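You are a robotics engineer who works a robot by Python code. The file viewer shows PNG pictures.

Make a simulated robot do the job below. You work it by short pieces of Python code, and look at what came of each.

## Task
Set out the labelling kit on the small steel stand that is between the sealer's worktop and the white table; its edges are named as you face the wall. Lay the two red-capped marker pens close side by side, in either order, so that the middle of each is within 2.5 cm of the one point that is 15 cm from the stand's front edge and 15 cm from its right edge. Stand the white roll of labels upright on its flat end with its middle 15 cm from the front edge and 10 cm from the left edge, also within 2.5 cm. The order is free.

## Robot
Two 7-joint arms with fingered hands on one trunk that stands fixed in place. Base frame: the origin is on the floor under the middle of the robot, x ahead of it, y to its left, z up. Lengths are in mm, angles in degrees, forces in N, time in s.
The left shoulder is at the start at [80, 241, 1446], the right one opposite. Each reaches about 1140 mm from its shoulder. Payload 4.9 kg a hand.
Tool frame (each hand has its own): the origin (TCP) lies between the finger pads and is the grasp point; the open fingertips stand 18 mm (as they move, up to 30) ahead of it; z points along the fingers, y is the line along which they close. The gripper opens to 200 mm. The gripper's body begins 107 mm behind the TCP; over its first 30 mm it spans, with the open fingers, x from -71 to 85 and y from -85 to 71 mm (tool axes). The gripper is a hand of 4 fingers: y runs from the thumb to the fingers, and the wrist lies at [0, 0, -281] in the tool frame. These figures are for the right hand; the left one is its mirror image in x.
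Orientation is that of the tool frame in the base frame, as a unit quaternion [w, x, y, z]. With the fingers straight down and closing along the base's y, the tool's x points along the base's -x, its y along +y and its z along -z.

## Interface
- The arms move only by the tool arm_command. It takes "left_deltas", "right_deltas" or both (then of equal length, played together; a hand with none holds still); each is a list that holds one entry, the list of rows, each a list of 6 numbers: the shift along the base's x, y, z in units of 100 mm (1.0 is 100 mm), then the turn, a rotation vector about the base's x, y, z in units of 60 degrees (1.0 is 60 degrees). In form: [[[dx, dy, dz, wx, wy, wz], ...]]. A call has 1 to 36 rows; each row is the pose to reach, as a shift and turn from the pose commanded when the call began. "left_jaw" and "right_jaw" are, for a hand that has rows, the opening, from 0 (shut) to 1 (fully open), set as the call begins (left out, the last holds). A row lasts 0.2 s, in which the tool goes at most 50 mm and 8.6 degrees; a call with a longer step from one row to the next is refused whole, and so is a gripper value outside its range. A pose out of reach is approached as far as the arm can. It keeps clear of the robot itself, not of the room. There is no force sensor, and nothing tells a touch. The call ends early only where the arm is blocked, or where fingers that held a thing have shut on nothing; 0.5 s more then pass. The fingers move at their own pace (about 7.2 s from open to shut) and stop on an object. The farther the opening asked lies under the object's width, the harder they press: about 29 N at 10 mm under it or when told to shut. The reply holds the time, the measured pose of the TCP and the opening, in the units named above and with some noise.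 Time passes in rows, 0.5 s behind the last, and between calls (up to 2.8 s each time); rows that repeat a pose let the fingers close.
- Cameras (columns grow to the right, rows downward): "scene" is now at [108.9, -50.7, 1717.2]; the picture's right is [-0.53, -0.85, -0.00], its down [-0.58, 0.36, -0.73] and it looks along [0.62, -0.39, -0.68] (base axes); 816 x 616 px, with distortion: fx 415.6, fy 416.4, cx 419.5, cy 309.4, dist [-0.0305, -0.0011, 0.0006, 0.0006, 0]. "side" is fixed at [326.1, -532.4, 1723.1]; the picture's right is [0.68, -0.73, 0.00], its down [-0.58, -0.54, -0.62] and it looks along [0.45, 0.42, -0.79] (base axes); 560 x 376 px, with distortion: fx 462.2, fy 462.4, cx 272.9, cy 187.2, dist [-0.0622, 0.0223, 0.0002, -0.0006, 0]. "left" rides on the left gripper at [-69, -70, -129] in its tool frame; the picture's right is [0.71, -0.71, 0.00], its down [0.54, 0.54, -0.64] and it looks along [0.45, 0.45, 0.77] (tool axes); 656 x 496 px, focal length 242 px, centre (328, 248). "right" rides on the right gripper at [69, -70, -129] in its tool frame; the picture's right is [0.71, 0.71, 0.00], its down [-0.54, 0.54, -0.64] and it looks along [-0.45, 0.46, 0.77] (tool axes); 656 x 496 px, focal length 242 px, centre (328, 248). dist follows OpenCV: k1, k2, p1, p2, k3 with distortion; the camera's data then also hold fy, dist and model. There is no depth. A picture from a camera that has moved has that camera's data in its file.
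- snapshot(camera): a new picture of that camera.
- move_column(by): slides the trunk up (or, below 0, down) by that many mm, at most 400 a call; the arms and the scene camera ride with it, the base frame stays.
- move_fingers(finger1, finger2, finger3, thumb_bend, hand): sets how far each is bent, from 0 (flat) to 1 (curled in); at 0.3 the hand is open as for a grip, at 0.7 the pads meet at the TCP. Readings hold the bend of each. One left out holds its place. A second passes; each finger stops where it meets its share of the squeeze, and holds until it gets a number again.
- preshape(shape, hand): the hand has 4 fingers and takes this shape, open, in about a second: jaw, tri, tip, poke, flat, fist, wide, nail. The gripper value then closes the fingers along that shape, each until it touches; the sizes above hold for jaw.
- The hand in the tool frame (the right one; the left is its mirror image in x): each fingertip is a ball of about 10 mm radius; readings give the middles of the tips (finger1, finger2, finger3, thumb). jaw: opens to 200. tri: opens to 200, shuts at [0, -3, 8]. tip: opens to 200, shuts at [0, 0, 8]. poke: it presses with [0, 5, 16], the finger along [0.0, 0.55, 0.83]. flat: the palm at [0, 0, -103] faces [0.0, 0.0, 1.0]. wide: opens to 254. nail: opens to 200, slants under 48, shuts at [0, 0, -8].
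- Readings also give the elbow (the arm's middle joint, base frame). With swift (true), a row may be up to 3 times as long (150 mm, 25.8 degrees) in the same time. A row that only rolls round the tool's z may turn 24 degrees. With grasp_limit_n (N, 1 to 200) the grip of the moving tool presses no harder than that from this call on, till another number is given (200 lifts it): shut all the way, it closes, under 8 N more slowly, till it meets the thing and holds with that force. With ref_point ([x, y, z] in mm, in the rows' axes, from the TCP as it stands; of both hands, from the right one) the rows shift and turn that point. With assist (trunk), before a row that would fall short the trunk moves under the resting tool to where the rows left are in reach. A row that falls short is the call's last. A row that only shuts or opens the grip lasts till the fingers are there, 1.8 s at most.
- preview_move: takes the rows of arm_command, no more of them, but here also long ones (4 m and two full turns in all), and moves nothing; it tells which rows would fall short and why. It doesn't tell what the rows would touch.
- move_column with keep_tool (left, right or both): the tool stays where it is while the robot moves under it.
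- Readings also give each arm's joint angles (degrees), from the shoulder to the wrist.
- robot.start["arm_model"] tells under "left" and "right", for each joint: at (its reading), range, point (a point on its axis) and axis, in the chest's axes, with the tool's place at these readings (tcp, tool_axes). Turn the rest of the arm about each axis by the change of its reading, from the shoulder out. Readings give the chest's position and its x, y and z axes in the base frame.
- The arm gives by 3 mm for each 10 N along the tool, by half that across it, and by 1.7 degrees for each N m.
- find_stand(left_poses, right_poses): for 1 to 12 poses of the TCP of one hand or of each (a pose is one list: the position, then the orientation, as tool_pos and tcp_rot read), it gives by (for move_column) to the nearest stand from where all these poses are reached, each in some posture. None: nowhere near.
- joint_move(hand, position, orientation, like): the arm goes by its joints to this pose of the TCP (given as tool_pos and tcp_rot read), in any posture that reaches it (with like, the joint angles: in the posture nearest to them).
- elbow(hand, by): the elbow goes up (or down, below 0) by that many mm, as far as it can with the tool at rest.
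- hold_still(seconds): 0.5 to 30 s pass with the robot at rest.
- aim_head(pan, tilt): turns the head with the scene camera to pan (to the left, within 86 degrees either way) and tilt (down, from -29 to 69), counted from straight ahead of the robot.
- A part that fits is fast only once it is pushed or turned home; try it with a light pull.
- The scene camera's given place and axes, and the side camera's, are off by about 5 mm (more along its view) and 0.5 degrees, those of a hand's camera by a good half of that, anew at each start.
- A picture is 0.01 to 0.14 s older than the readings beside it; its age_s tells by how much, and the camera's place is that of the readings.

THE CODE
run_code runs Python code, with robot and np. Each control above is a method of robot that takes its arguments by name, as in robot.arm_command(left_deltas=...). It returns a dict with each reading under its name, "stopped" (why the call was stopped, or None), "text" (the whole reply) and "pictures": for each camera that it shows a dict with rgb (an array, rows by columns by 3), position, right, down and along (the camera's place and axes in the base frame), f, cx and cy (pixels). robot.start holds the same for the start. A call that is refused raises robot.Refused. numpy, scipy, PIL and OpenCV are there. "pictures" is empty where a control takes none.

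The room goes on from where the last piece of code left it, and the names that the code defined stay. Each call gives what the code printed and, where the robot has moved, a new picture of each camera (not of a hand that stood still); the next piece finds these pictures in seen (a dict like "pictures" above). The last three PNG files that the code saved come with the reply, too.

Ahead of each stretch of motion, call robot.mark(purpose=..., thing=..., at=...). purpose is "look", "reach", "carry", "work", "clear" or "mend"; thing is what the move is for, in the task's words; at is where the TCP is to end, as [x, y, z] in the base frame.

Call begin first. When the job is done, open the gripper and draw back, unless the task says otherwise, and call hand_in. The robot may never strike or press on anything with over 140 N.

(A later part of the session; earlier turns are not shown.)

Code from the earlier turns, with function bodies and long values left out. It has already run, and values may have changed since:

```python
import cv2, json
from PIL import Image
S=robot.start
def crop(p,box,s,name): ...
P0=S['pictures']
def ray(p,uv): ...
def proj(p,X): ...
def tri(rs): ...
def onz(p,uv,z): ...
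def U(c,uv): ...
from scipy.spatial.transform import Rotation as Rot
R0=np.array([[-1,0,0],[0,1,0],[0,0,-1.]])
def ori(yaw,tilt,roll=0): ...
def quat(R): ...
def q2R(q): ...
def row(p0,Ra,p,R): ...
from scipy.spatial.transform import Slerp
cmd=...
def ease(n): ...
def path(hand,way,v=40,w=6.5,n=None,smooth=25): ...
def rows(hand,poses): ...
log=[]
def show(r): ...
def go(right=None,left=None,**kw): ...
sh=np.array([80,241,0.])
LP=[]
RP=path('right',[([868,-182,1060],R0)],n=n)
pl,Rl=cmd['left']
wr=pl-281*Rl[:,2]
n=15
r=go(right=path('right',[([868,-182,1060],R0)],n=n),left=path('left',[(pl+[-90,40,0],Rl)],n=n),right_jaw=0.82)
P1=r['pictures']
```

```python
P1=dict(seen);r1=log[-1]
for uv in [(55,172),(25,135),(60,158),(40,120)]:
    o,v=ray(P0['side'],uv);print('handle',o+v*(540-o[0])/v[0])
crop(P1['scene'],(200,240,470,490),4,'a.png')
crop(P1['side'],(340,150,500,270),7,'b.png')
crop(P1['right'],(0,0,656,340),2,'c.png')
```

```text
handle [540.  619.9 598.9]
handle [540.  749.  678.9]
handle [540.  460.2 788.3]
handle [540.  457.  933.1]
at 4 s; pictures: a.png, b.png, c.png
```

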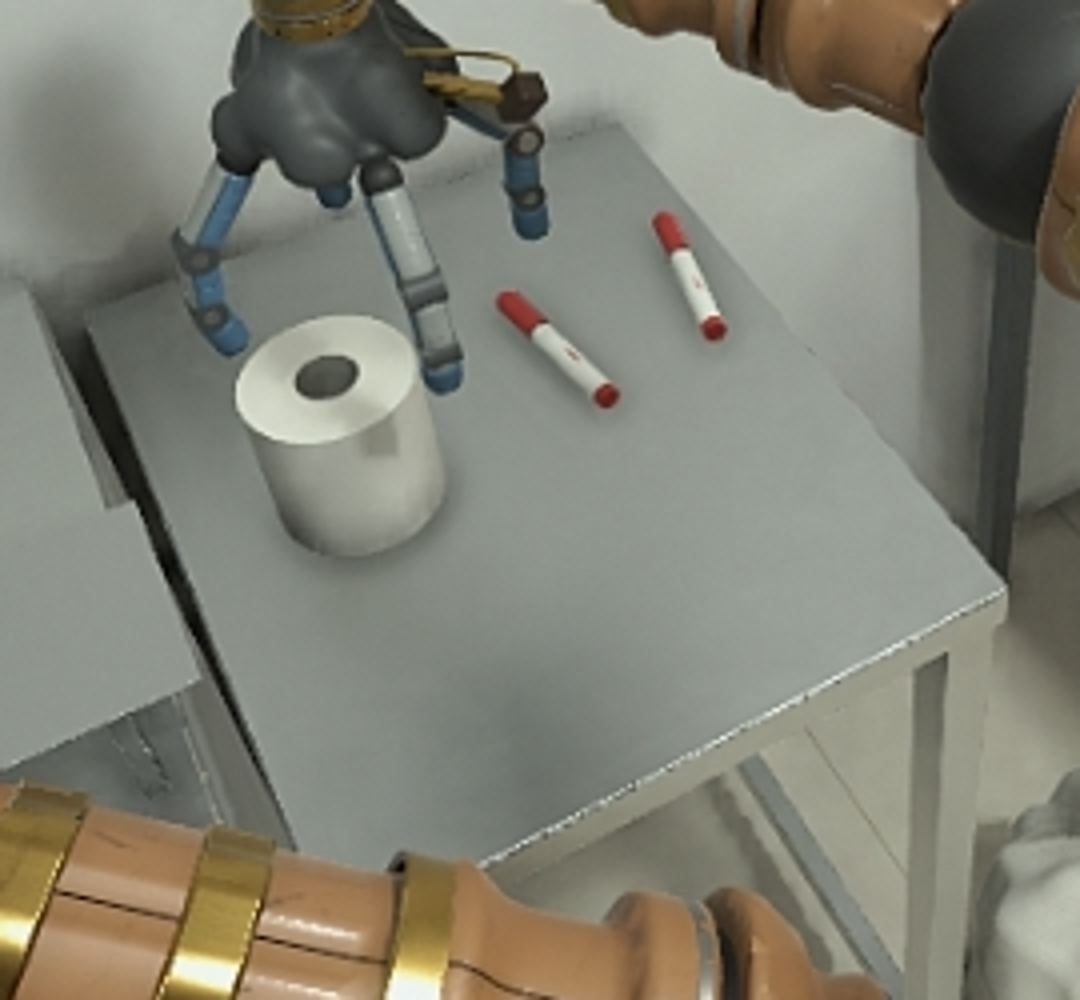

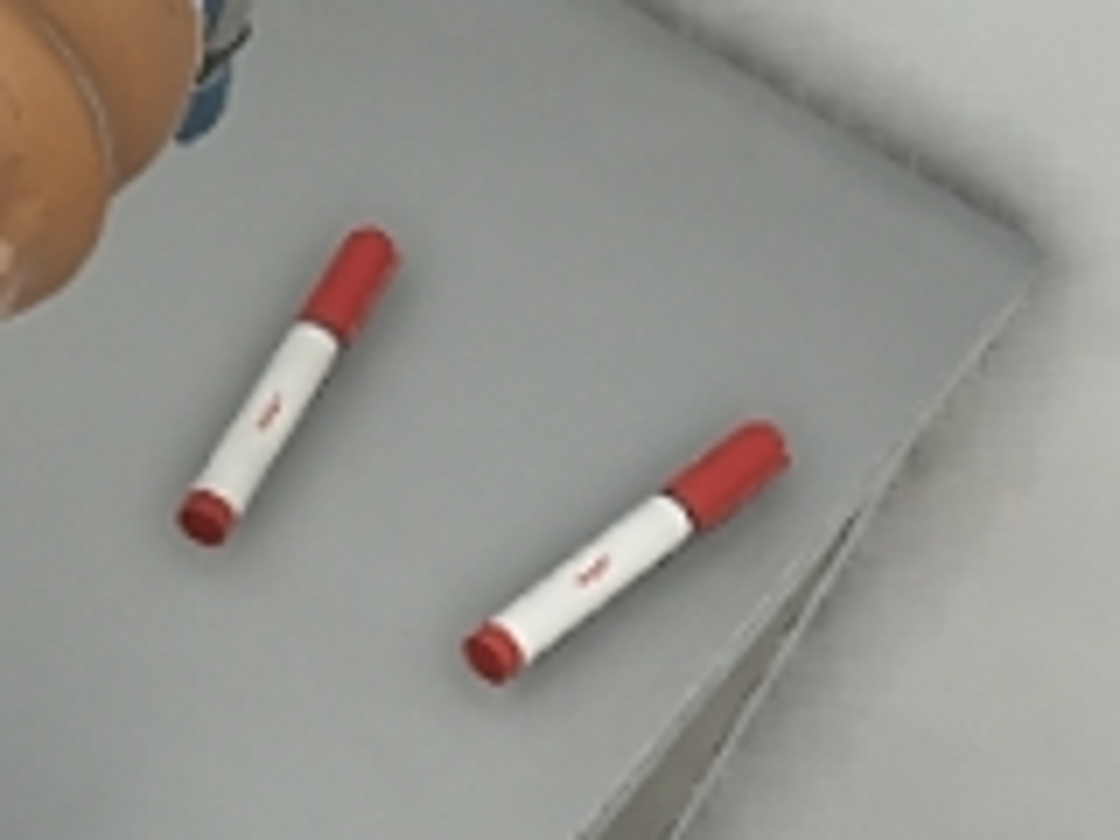

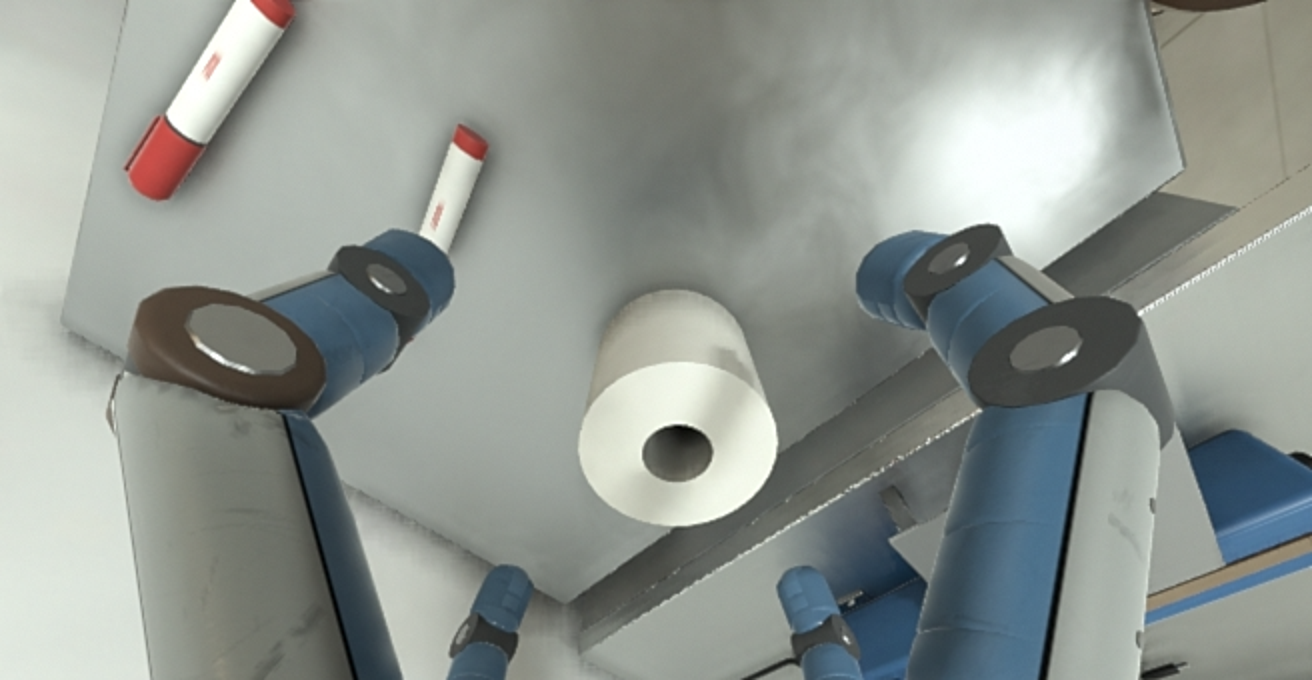

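```python
robot.mark(purpose='reach',thing='white roll of labels',at=[903,-134,925])
r=robot.move_column(by=-270,keep_tool='right');log.append(r);show(r);print(r['text'][:300])
```

```text
stopped: None
clock 8.5
right_tool_pos [865.7, -182.3, 1062.4]
right_tcp_rot [-0.001, 0.001, 1.0, 0.001]
right_width 159.5
right_bend [0.37, 0.37, 0.37, 0.39]
right_fingertips [[91.3, -0.1, 8.8], [-0.2, 90.7, 9.0], [-91.2, -0.1, 9.5], [0.0, -91.0, 7.7]]
right_joint angles [20.7, 93.6, -69.2, 55.1, 80.7, -108.9, -56.6]
right_elbow [509.7, -362.5, 1219.9]
left_tool_pos [397.7, 125.0, 892.3]
left_elbow [155.2, -165.6, 1001.8]
chest position [5.5, -1.6, 1177.0]
clock: 8.5
left_tool_pos: [397.7, 125.0, 892.3]
left_tcp_rot: [-0.001, 0.001, 1.0, 0.001]
left_width: 199.8
left_shape: jaw
left_bend: [0.3, 0.3, 0.3, 0.3]
left_fingertips: [[-110.3, 0.3, 7.8], [0.1, 110.4, 8.0], [110.9, 0.6, 8.3], [0.5, -109.8, 8.7]]
left_joint angles: [94.9, -66.0, -100.2, 145.8,
at 9 s; pictures: scene, left, side
```

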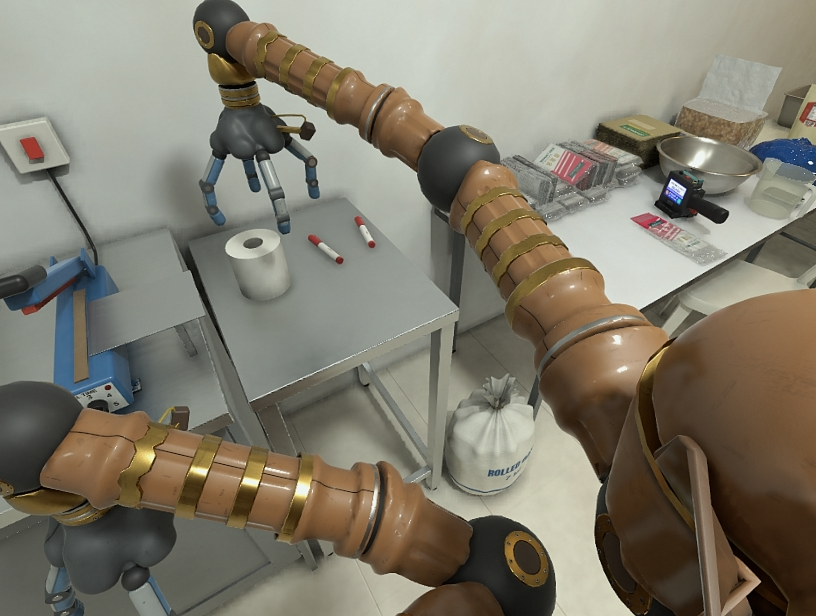

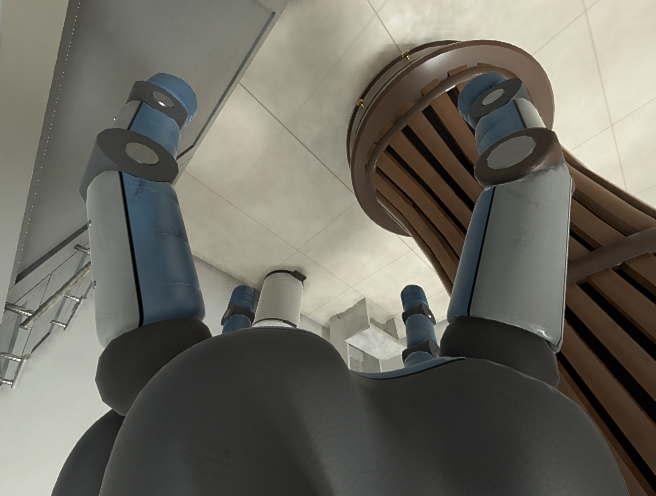

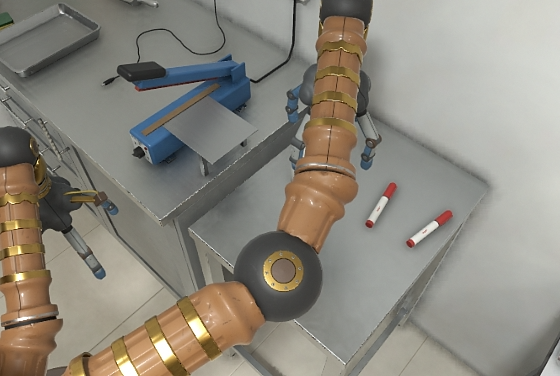

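```python
P2=dict(seen)
crop(P2['scene'],(175,170,475,420),4,'a.png')
crop(P1['right'],(20,0,260,180),5,'b.png')
crop(P2['scene'],(295,205,390,275),11,'c.png')
```

```text
at 9 s; pictures: a.png, b.png, c.png
```

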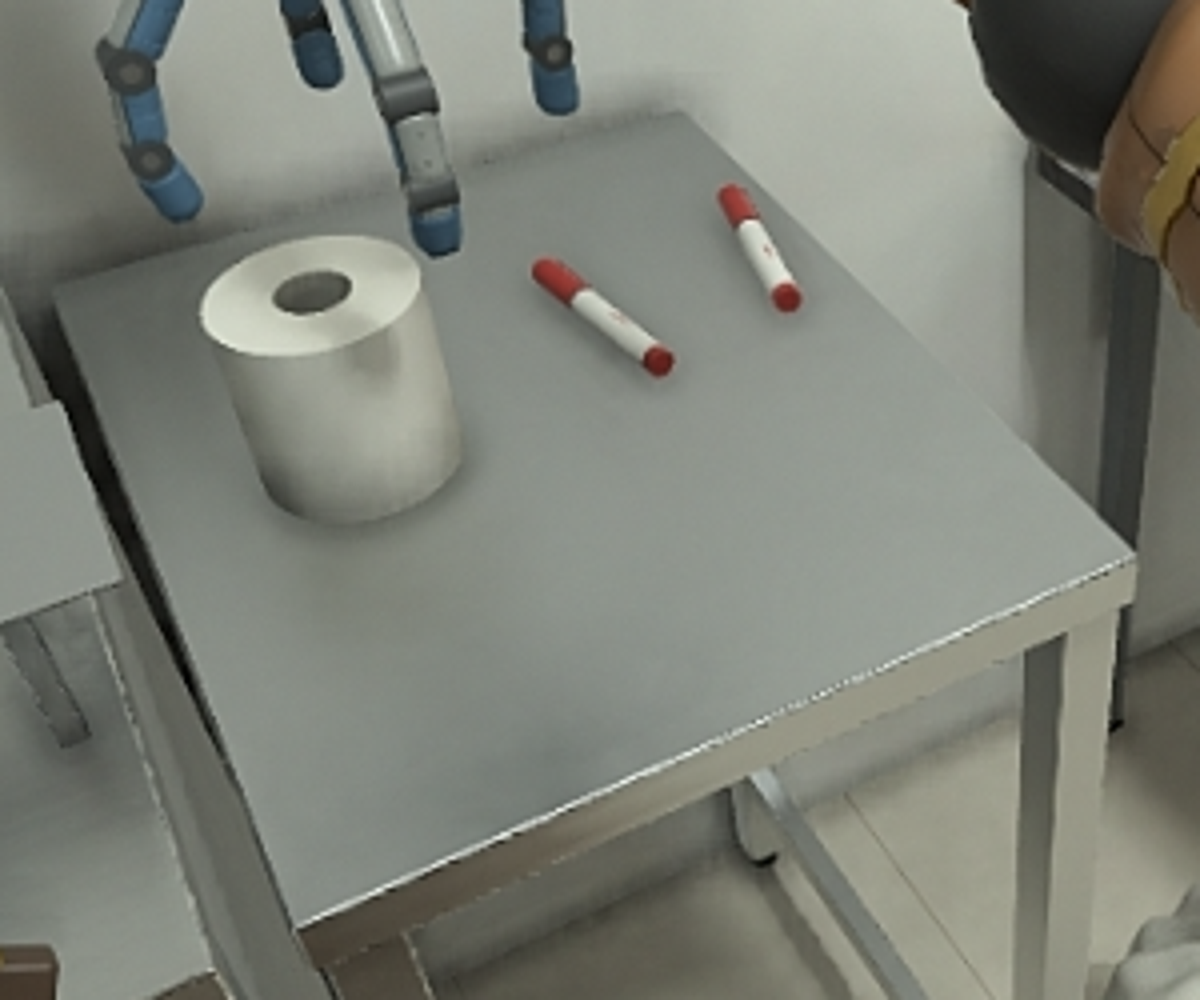

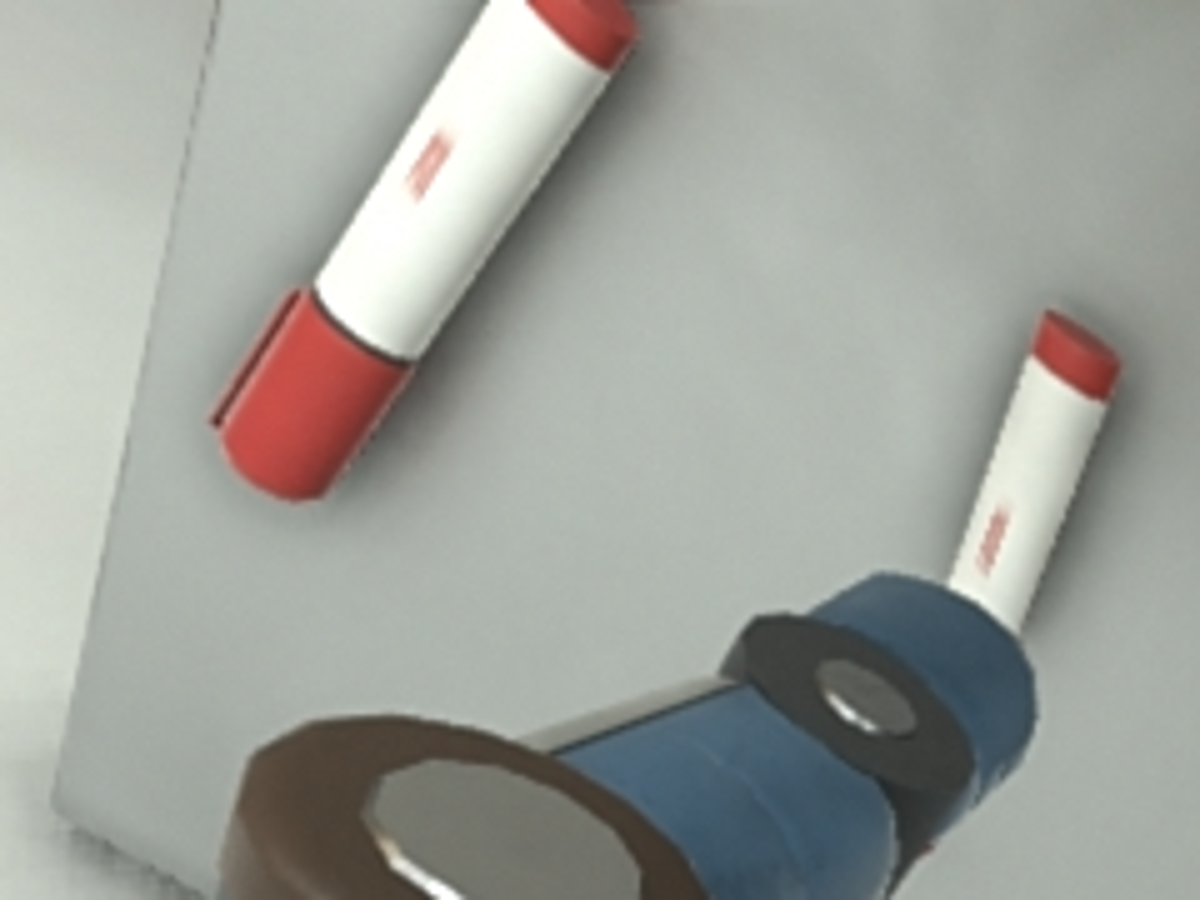

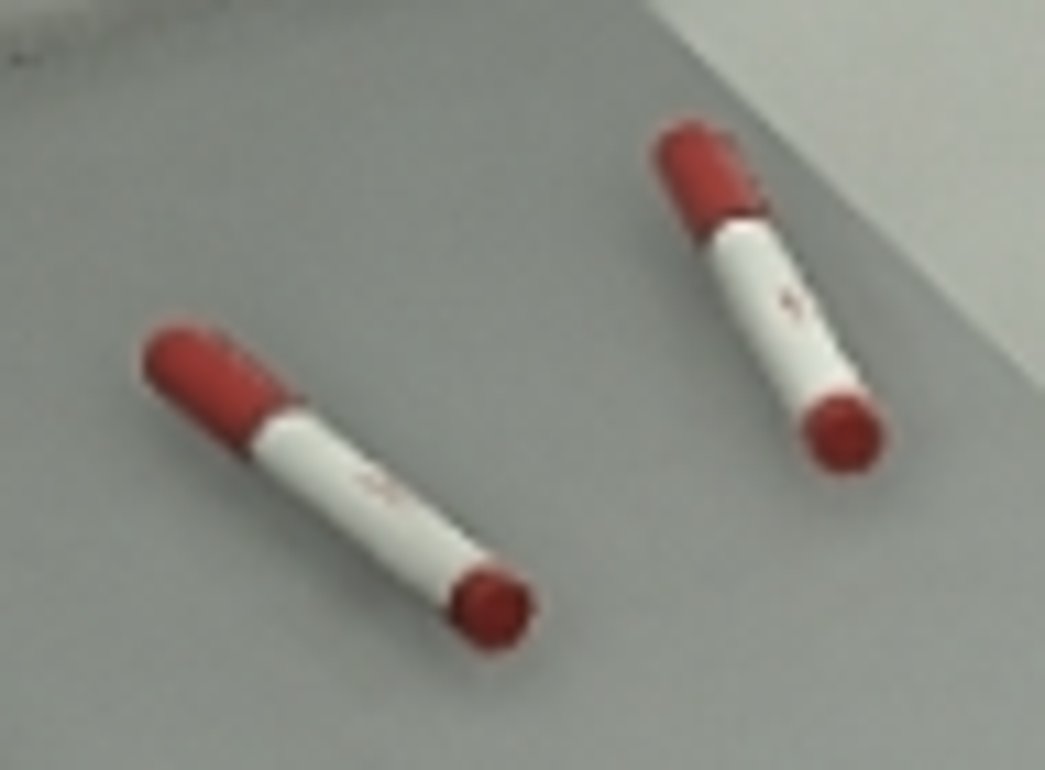

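```python
from scipy.optimize import least_squares
O=[] # (cam, pic, name, uv, sigma)
def add(cam,pic,o,s,d,sig=.5):
    for k,uv in d.items(): O.append((cam,pic,k,np.array([o[0]+uv[0]/s-.5,o[1]+uv[1]/s-.5]),sig*(2 if k in('BL','BR') else 1)))
add('scene',P0['scene'],(200,250),4,dict(FR=(1003,547),BL=(85,275),BR=(617,82),roll=(324,338),p1b=(604,355),p2b=(712,289),p1l=(570,314),p2l=(697,244)))
add('side',P0['side'],(170,80),4,dict(FR=(703,1139),FL=(73,595),BL=(695,88),roll=(587,279)))
add('right',P0['right'],(180,130),4,dict(FR=(751,106),BL=(556,943),roll=(729,923),p1b=(536,638),p2b=(382,573),p1l=(495,686),p2l=(320,613)))
add('scene',P1['scene'],(200,240),4,dict(FR=(1005,587),BL=(86,316),BR=(619,122),roll=(326,377),p1b=(607,395),p2b=(714,328),p1l=(573,354),p2l=(699,283)))
add('side',P1['side'],(340,150),7,dict(BR=(1047,253),p1b=(204,521),p2b=(491,656),p1l=(270,412),p2l=(593,571),p1c=(373,249),p2c=(764,445)))
add('right',P1['right'],(0,0),2,dict(FL=(1185,168),BL=(567,604),BR=(61,324),roll=(677.5,452)))
add('right',P1['right'],(20,0),5,dict(p2l=(429,166),p1l=(994,541)),.8)
add('scene',P2['scene'],(175,170),4,dict(FR=(1135,556),FL=(297,927),BL=(52,290),BR=(684,111),roll=(312,292)))
add('scene',P2['scene'],(295,205),11,dict(p1b=(494,610),p2b=(845,436),p1l=(385,486),p2l=(794,303),p1c=(177,359),p2c=(686,154)))
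# known points: fingertips and wrist of the right hand
def tips(r):
    return np.array(r['right_tool_pos'])+np.array(r['right_fingertips'])@q2R(r['right_tcp_rot']).T
def wrist(r): return np.array(r['right_tool_pos'])-281*q2R(r['right_tcp_rot'])[:,2]
known={f't{i}':t for i,t in enumerate(tips(log[-1]))};known['w0']=wrist(S)
add('scene',P2['scene'],(175,170),4,dict(t0=(438,232),t1=(180,199),t2=(322,67),t3=(558,94)),1.0)
add('scene',P0['scene'],(400,150),4,dict(w0=(351,135)),1.5)
def corr(p,e):
    A=np.array([p['right'],p['down'],p['along']]).T
    B=A@Rot.from_rotvec(e[3:],degrees=True).as_matrix()
    q=dict(p);q.update(position=np.array(p['position'])+A@e[:3],right=B[:,0],down=B[:,1],along=B[:,2]);return q
cams=['scene','side','right']
def BA(verbose=True):
    global E,PT,T
    names=sorted({o[2] for o in O}-{'FR','FL','BL','BR'}-set(known))
    init=[tri([ray(o[1],o[3]) for o in O if o[2]==k])[0] for k in names]
    def unpack(x):
        E={c:x[6*i:6*i+6] for i,c in enumerate(cams)};t=x[18:24]
        a=np.radians(t[3]);u=np.array([np.cos(a),np.sin(a),0]);v=np.array([-u[1],u[0],0]);F=t[:3]
        P=dict(FR=F,FL=F+v*t[4],BR=F+u*t[5],BL=F+u*t[5]+v*t[4],**known)
        P.update({k:x[24+3*i:27+3*i] for i,k in enumerate(names)});return E,P,t
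    def res(x):
        E,P,t=unpack(x)
        r=[(proj(corr(p,E[c]),P[k])[0]-uv)/s for c,p,k,uv,s in O]
        r+=[E['scene']/[4,4,7,.4,.4,.4],E['side']/[4,4,7,.4,.4,.4],E['right']/[2.5,2.5,4,.25,.25,.25]]
        return np.concatenate(r)
    s=least_squares(res,np.r_[np.zeros(18),608,-455,855,0,440,580,np.ravel(init)],loss='soft_l1')
    E,PT,T=unpack(s.x);sd=np.sqrt(np.diag(np.linalg.inv(s.jac.T@s.jac)))
    print('rms',np.sqrt(np.mean(s.fun**2)));print({c:np.round(e,2).tolist() for c,e in E.items()});print('table',T,sd[18:24])
    for k in ['FR','FL']+names:print(k,PT[k])
    for o,rr in zip(O,s.fun[:2*len(O)].reshape(-1,2)):
        if np.abs(rr).max()>2:print('outlier',o[0],o[2],rr)
BA()
```

```text
rms 0.5526315440559432
{'scene': [2.23, 1.17, -2.75, -0.13, 0.16, -0.17], 'side': [2.26, 1.29, -4.86, -0.32, 0.08, -0.1], 'right': [-3.4, -2.89, -0.04, -0.31, 0.27, -0.57]}
table [ 607.3 -460.3  854.5    0.3  441.7  570.8] [2.8 1.6 2.1 0.1 1.1 2. ]
FR [ 607.3 -460.3  854.5]
FL [605.1 -18.6 854.5]
p1b [ 884.6 -311.5  863.6]
p1c [1013.2 -289.   863.8]
p1l [ 926.6 -305.   872.4]
p2b [ 904.7 -406.7  863.4]
p2c [1033.2 -428.8  864. ]
p2l [ 946.7 -415.3  871.8]
roll [ 898.4 -136.7  965.7]
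at 9 s; pictures: none, as the robot has not moved
```

```python
robot.mark(purpose='reach',thing='white roll of labels',at=[899,-137,930])
RP=path('right',[([900,-136.5,1015],R0),([900,-136.5,930],R0)],v=30,smooth=20)
print(robot.preview_move(right_deltas=rows('right',RP))['text'])
r=go(right=RP,right_jaw=0.74)
```

```text
every row is in reach
right fingertips at the last pose, as now bent (base frame): [[807.0, -137.0, 923.0], [897.0, -45.0, 923.0], [989.0, -136.0, 923.0], [898.0, -227.0, 924.0]]
stopped: None
clock 10.7
right_tool_pos [898.9, -136.4, 932.0]
right_tcp_rot [-0.001, 0.002, 1.0, 0.001]
right_width 146.2
right_bend [0.4, 0.41, 0.41, 0.41]
right_fingertips [[83.8, 0.4, 7.9], [-0.4, 83.3, 8.5], [-83.2, 0.5, 8.5], [-0.3, -84.1, 7.5]]
right_joint angles [14.7, 87.8, -77.2, 47.2, 79.5, -97.7, -58.4]
right_elbow [522.5, -313.2, 1166.4]
left_tool_pos [397.8, 124.6, 891.9]
left_elbow [156.1, -164.6, 999.3]
chest position [5.8, -2.4, 1175.5]
at 11 s; pictures: scene, right, side
```

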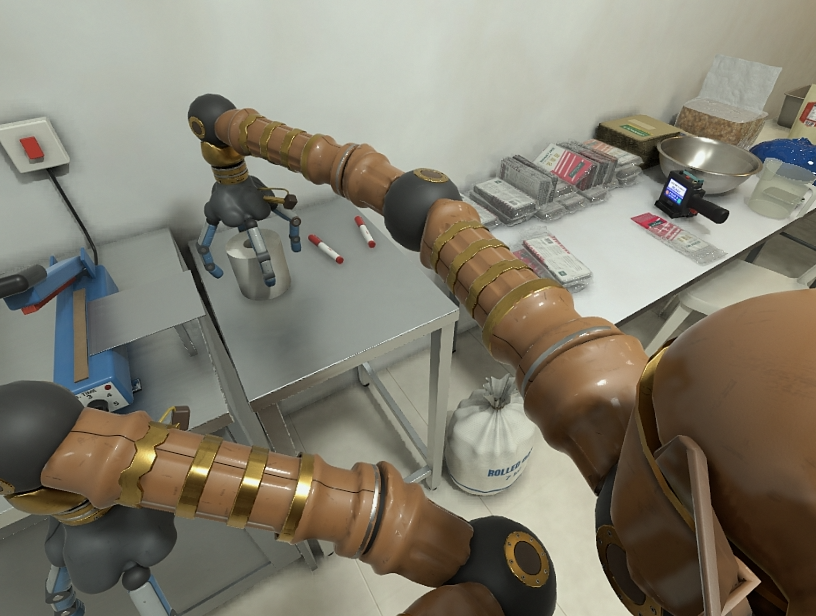

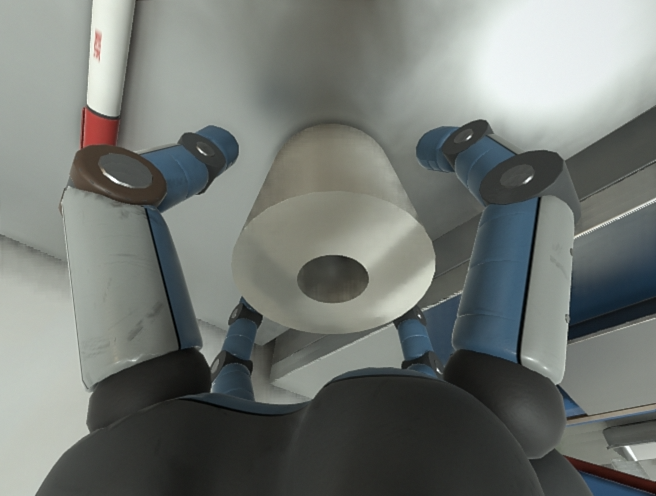

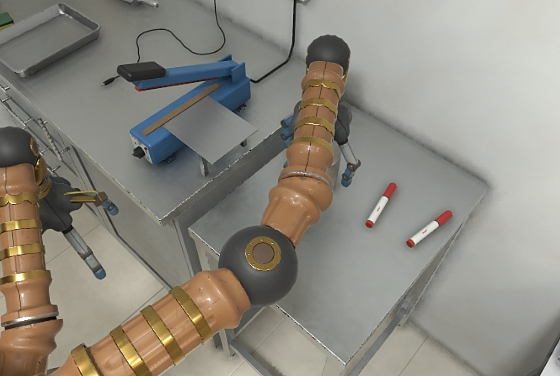

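```python
P3=dict(seen)
c=corr(P3['right'],E['right'])
hp=np.array([onz(c,q,965.7) for q in [(297,279),(369,278),(333,254.5),(333,303)]]);print(hp,hp[2:].mean(0))
robot.mark(purpose='reach',thing='white roll of labels',at=[899,-137,930])
r=go(right=[tuple(cmd['right'])],right_jaw=0.45,grasp_limit_n=22)
```

```text
[[ 913.2 -151.4  965.7]
 [ 883.7 -123.5  965.7]
 [ 885.9 -150.5  965.7]
 [ 914.  -121.2  965.7]] [ 899.9 -135.8  965.7]
stopped: None
clock 12.3
right_tool_pos [898.8, -135.9, 931.7]
right_tcp_rot [-0.002, 0.0, 1.0, 0.001]
right_width 103.0
right_bend [0.49, 0.5, 0.51, 0.49]
right_fingertips [[63.6, -0.2, 7.7], [-0.5, 60.4, 8.4], [-57.4, -1.1, 8.7], [-0.5, -61.6, 7.4]]
right_joint angles [14.7, 87.8, -77.2, 47.2, 79.6, -97.7, -58.3]
right_elbow [522.5, -313.2, 1166.4]
left_tool_pos [397.8, 124.8, 891.8]
left_elbow [156.1, -164.6, 999.3]
chest position [5.8, -2.3, 1175.4]
at 12 s; pictures: scene, right, side
```

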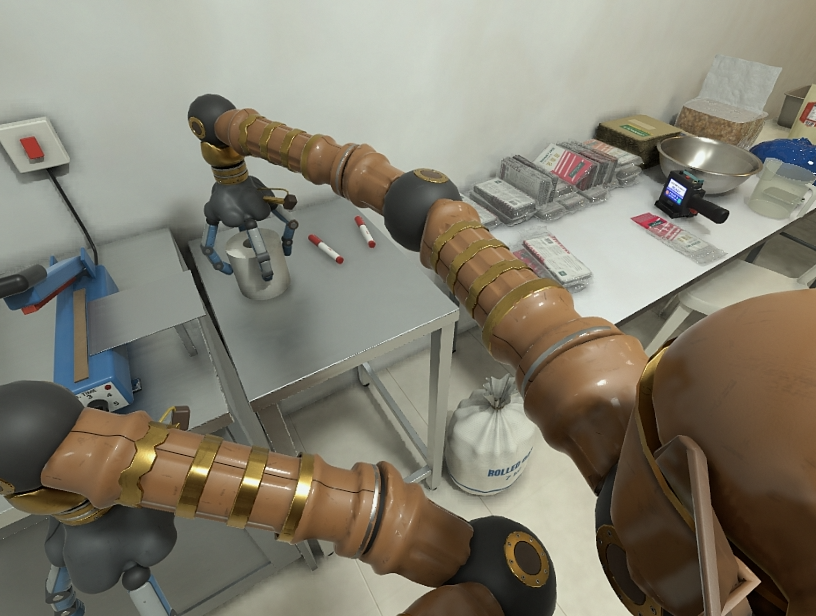

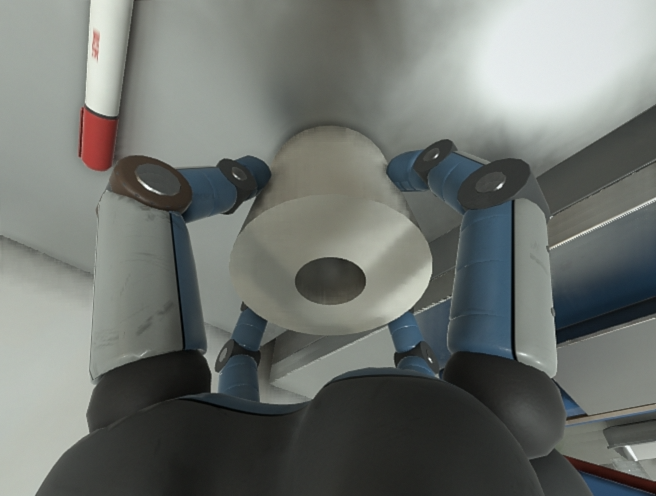

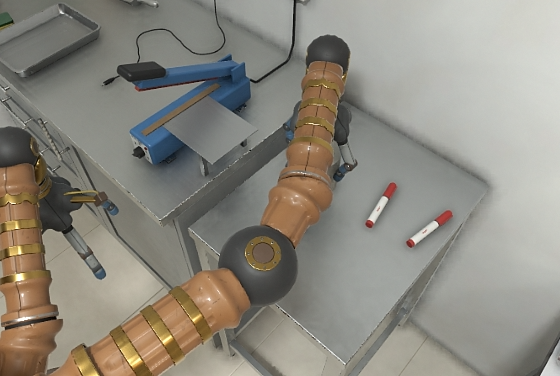

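```python
P4=dict(seen)
robot.mark(purpose='carry',thing='white roll of labels',at=[756,-118,929])
RP=path('right',[([899,-136.5,960],R0),([756,-117.7,960],R0),([756,-117.7,929],R0)],v=22,smooth=16)
r=go(right=RP)
```

```text
stopped: None
clock 15.5
right_tool_pos [753.0, -117.0, 930.1]
right_tcp_rot [-0.001, 0.0, 1.0, 0.001]
right_width 102.8
right_bend [0.49, 0.5, 0.51, 0.49]
right_fingertips [[63.0, -0.4, 7.4], [-1.5, 60.6, 8.0], [-59.7, 0.2, 7.8], [0.2, -60.9, 8.5]]
right_joint angles [30.3, 85.8, -80.1, 87.1, 85.1, -99.5, -33.9]
right_elbow [486.1, -432.8, 1151.5]
left_tool_pos [397.7, 124.7, 891.9]
left_elbow [156.2, -164.0, 1002.4]
chest position [4.8, -2.0, 1174.9]
at 16 s; pictures: scene, right, side
```

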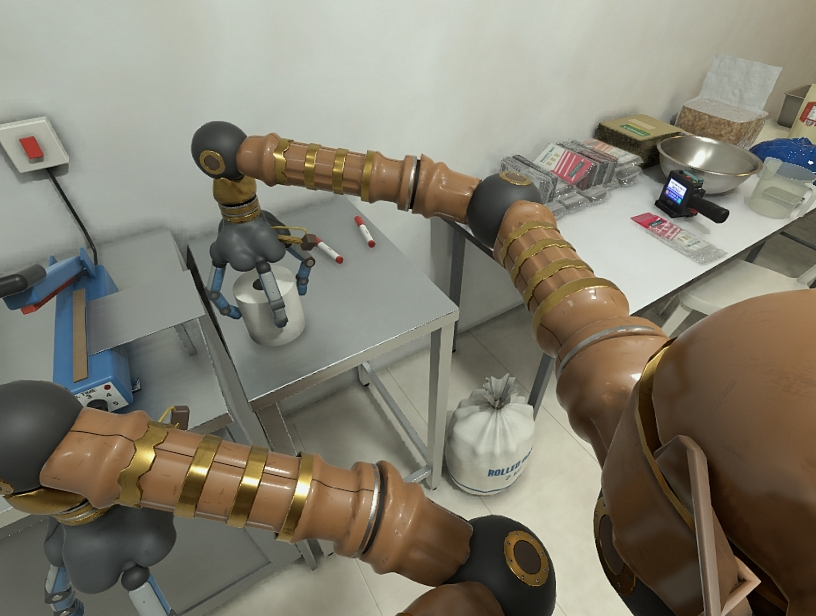

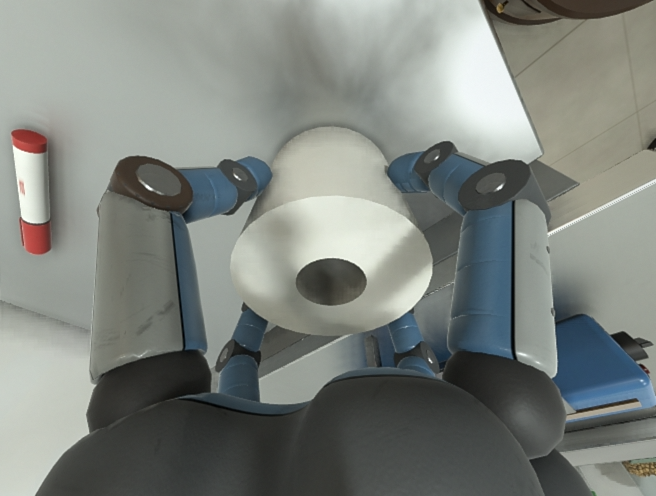

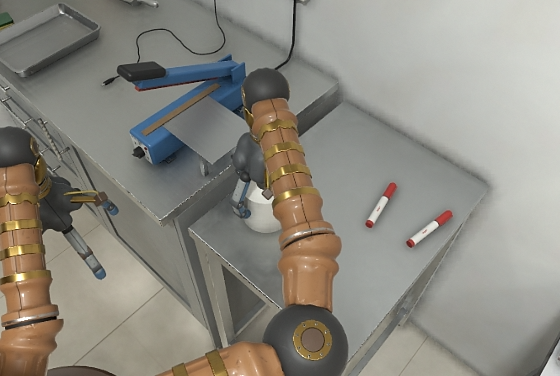

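```python
P5=dict(seen);r5=log[-1]
def frame():
    a=np.radians(T[3]);u=np.array([np.cos(a),np.sin(a),0]);return u,np.array([-u[1],u[0],0])
u,v=frame();TR=PT['FL']+150*u-100*v;TP=PT['FR']+150*u+150*v;print(TR,TP)
def circ(c,r,n=48):
    a=np.linspace(0,2*np.pi,n);return np.array(c)+r*np.c_[np.cos(a),np.sin(a),0*a]
def over(cam,p,box,s,curves,name,raw=False):
    im=np.array(Image.fromarray(p['rgb'].astype(np.uint8)).crop(box).resize(((box[2]-box[0])*s,(box[3]-box[1])*s),Image.BICUBIC))
    c=p if raw else corr(p,E[cam])
    for C in curves:
        for q in (proj(c,C)-box[:2]+.5)*s-.5:
            if np.abs(q).max()<1e4:cv2.circle(im,(int(round(q[0])),int(round(q[1]))),2,(0,255,0),-1)
    Image.fromarray(im).save(name)
edges=[np.linspace(PT[a],PT[b],25) for a,b in [('FR','FL'),('FL','BL'),('FR','BR'),('BL','BR')]]
cv=[circ(TR,55.5),circ(TR+[0,0,111],55.5)]+edges
over('scene',P5['scene'],(175,190,475,420),4,cv,'a.png')
over('right',P5['right'],(0,0,656,400),2,cv+[np.array([PT[k] for k in('p1b','p1l','p1c')])],'b.png')
c=corr(P5['right'],E['right']);print(np.mean([onz(c,q,965.7) for q in [(331,258),(331,306)]],0),onz(c,(542,153),854.5))
```

```text
[ 755.6 -117.8  854.5] [ 756.6 -309.5  854.5]
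[ 757.3 -116.2  965.7] [606.9 -19.2 854.5]
at 16 s; pictures: a.png, b.png
```

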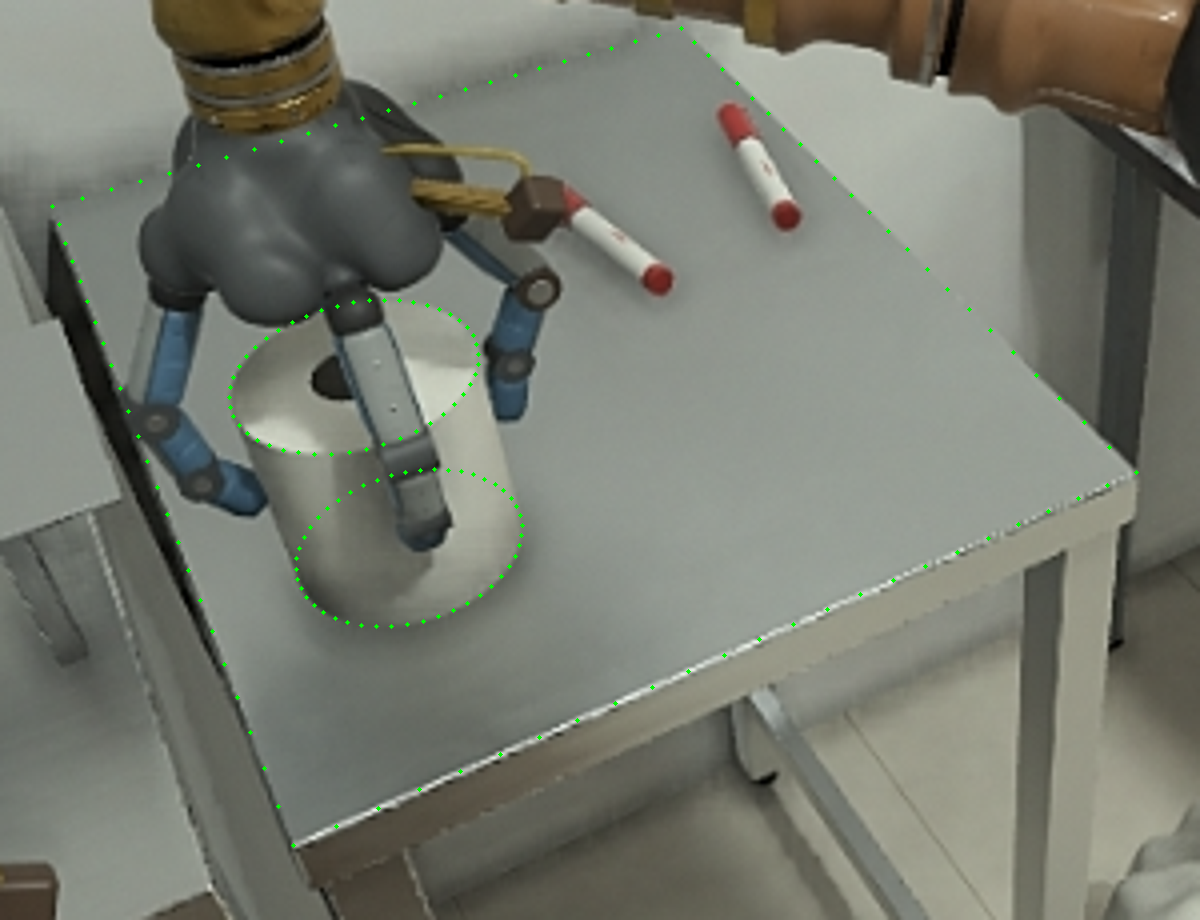

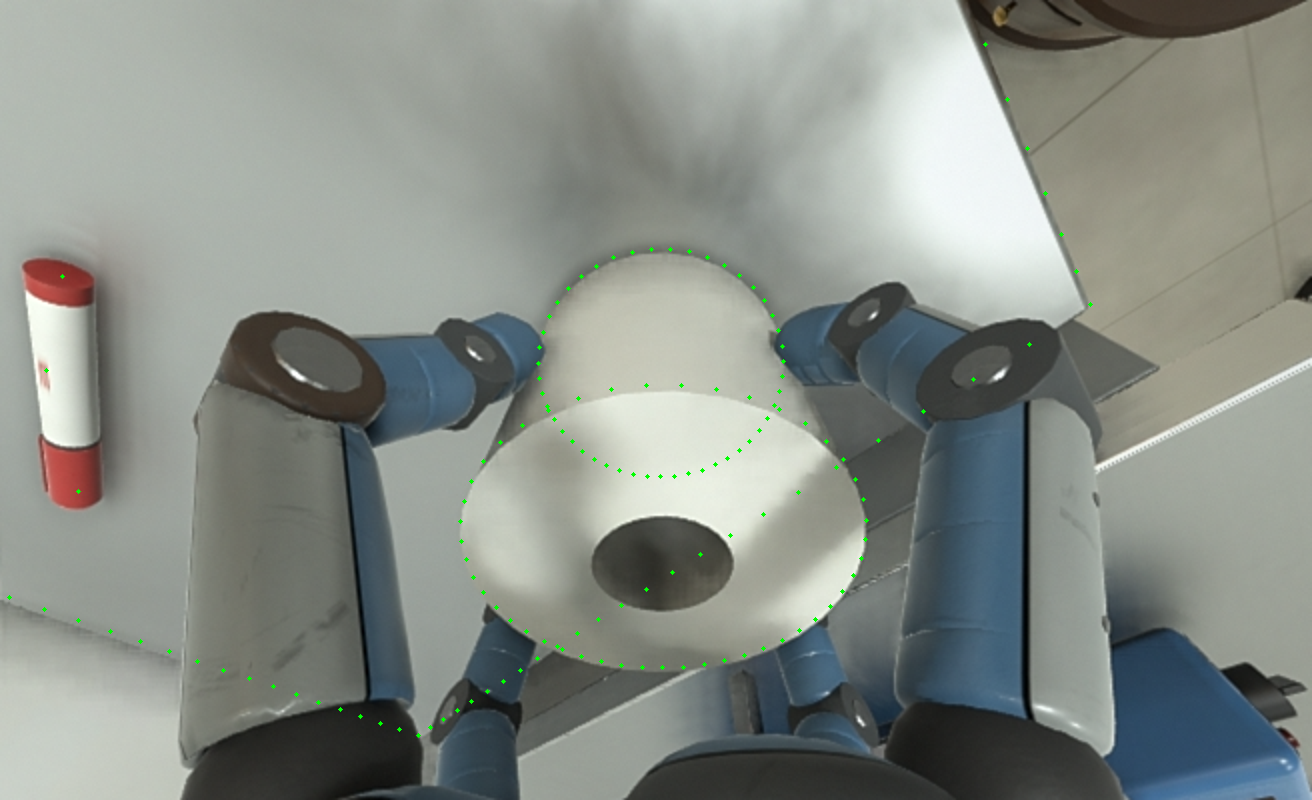

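```python
robot.mark(purpose='clear',thing='white roll of labels',at=[756,-118,1010])
r=go(right=[tuple(cmd['right'])],right_jaw=0.72)
assert r['right_width']>125
robot.mark(purpose='reach',thing='nearer red-capped marker pen',at=[947,-300,875])
RP=path('right',[([756,-117.7,1015],R0),([862,-238,1015],ori(6,3)),([940,-301,965],ori(10,5))],v=36,smooth=22)
r=go(right=RP,right_jaw=0.8)
r=robot.preshape(shape='tip',hand='right');log.append(r);show(r)
```

```text
stopped: None
clock 16.9
right_tool_pos [752.7, -118.3, 930.0]
right_tcp_rot [-0.001, -0.001, 1.0, 0.001]
right_width 142.6
right_bend [0.41, 0.41, 0.41, 0.42]
right_fingertips [[81.8, -0.4, 7.7], [0.0, 81.1, 8.2], [-81.4, 0.9, 7.3], [0.4, -81.8, 8.3]]
right_joint angles [30.3, 85.7, -80.1, 87.0, 85.0, -99.5, -34.0]
right_elbow [486.1, -430.1, 1149.8]
left_tool_pos [398.6, 124.6, 891.1]
left_elbow [156.2, -164.0, 1002.4]
chest position [4.3, -1.9, 1174.8]
stopped: None
clock 20.5
right_tool_pos [937.7, -300.3, 966.8]
right_tcp_rot [0.042, -0.085, 0.996, 0.006]
right_width 158.9
right_bend [0.38, 0.38, 0.38, 0.39]
right_fingertips [[89.4, 0.4, 8.5], [-0.3, 89.2, 8.3], [-88.9, 0.2, 8.5], [0.0, -89.7, 8.2]]
right_joint angles [23.9, 91.9, -80.3, 41.3, 83.3, -92.7, -82.7]
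right_elbow [506.4, -387.3, 1197.5]
left_tool_pos [398.7, 124.6, 891.1]
left_elbow [156.9, -163.9, 1000.5]
chest position [5.1, -2.7, 1178.2]
stopped: None
clock 21.4
right_tool_pos [937.7, -300.3, 966.5]
right_tcp_rot [0.043, -0.09, 0.995, 0.006]
right_width 199.8
right_bend [0.0, 0.3, 0.0, 0.3]
right_fingertips [[145.8, -0.5, -11.8], [0.2, 109.0, 8.7], [-140.0, -0.4, -9.5], [-0.1, -110.0, 9.1]]
right_joint angles [23.9, 91.9, -80.3, 41.1, 83.3, -92.7, -83.4]
right_elbow [507.1, -384.8, 1200.7]
left_tool_pos [398.7, 124.4, 891.2]
left_elbow [156.9, -163.9, 1000.5]
chest position [5.0, -2.8, 1178.2]
at 21 s; pictures: scene, right, side
```

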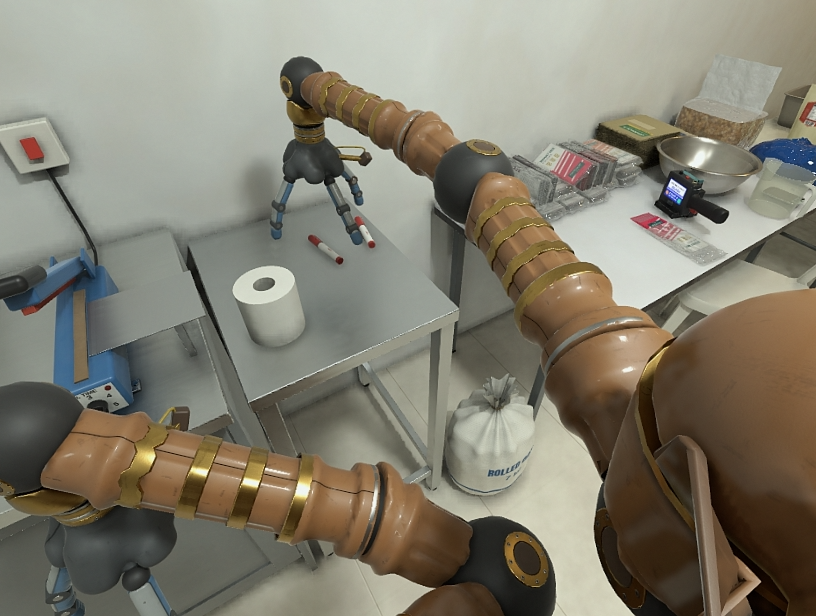

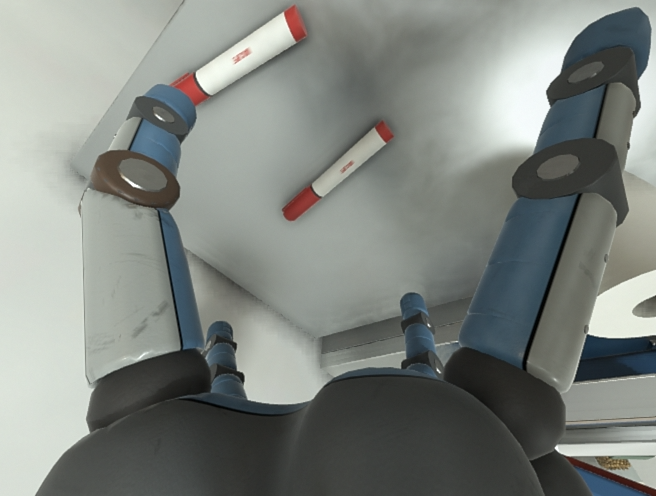

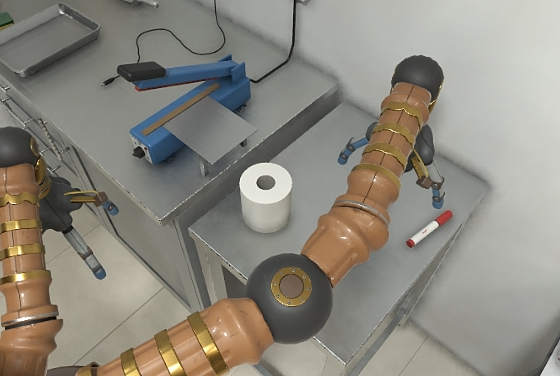

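```python
P6=dict(seen);r6=log[-1]
def penmodel(b,c,L=136,r=9):
    a=(c-b)/np.linalg.norm(c-b);n=np.cross([0,0,1],a);n/=np.linalg.norm(n);m=np.cross(a,n);t=np.linspace(0,2*np.pi,20)
    return [b+a*s+r*(np.outer(np.cos(t),n)+np.outer(np.sin(t),m)) for s in(0,L)]
cv=penmodel(PT['p1b'],PT['p1c'])+penmodel(PT['p2b'],PT['p2c'])+[np.array([PT['p1l'],PT['p2l']]),tips(r6)]+edges
over('right',P6['right'],(130,0,440,240),4,cv,'a.png')
crop(P6['right'],(130,0,440,240),4,'b.png')
for P,rr in((P0,S),(P1,r1),(P5,r5),(P6,r6)):
    Rt=q2R(rr['right_tcp_rot']);print(Rt.T@(P['right']['position']-rr['right_tool_pos']),Rt.T@(corr(P['right'],E['right'])['position']-rr['right_tool_pos']))
```

```text
[  71.2  -72.9 -129.1] [  70.4  -76.9 -127.3]
[  69.7  -69.  -129.8] [  68.9  -73.  -128. ]
[  69.3  -71.3 -129.4] [  68.4  -75.3 -127.6]
[  69.4  -69.6 -127.5] [  68.6  -73.6 -125.7]
at 21 s; pictures: a.png, b.png
```

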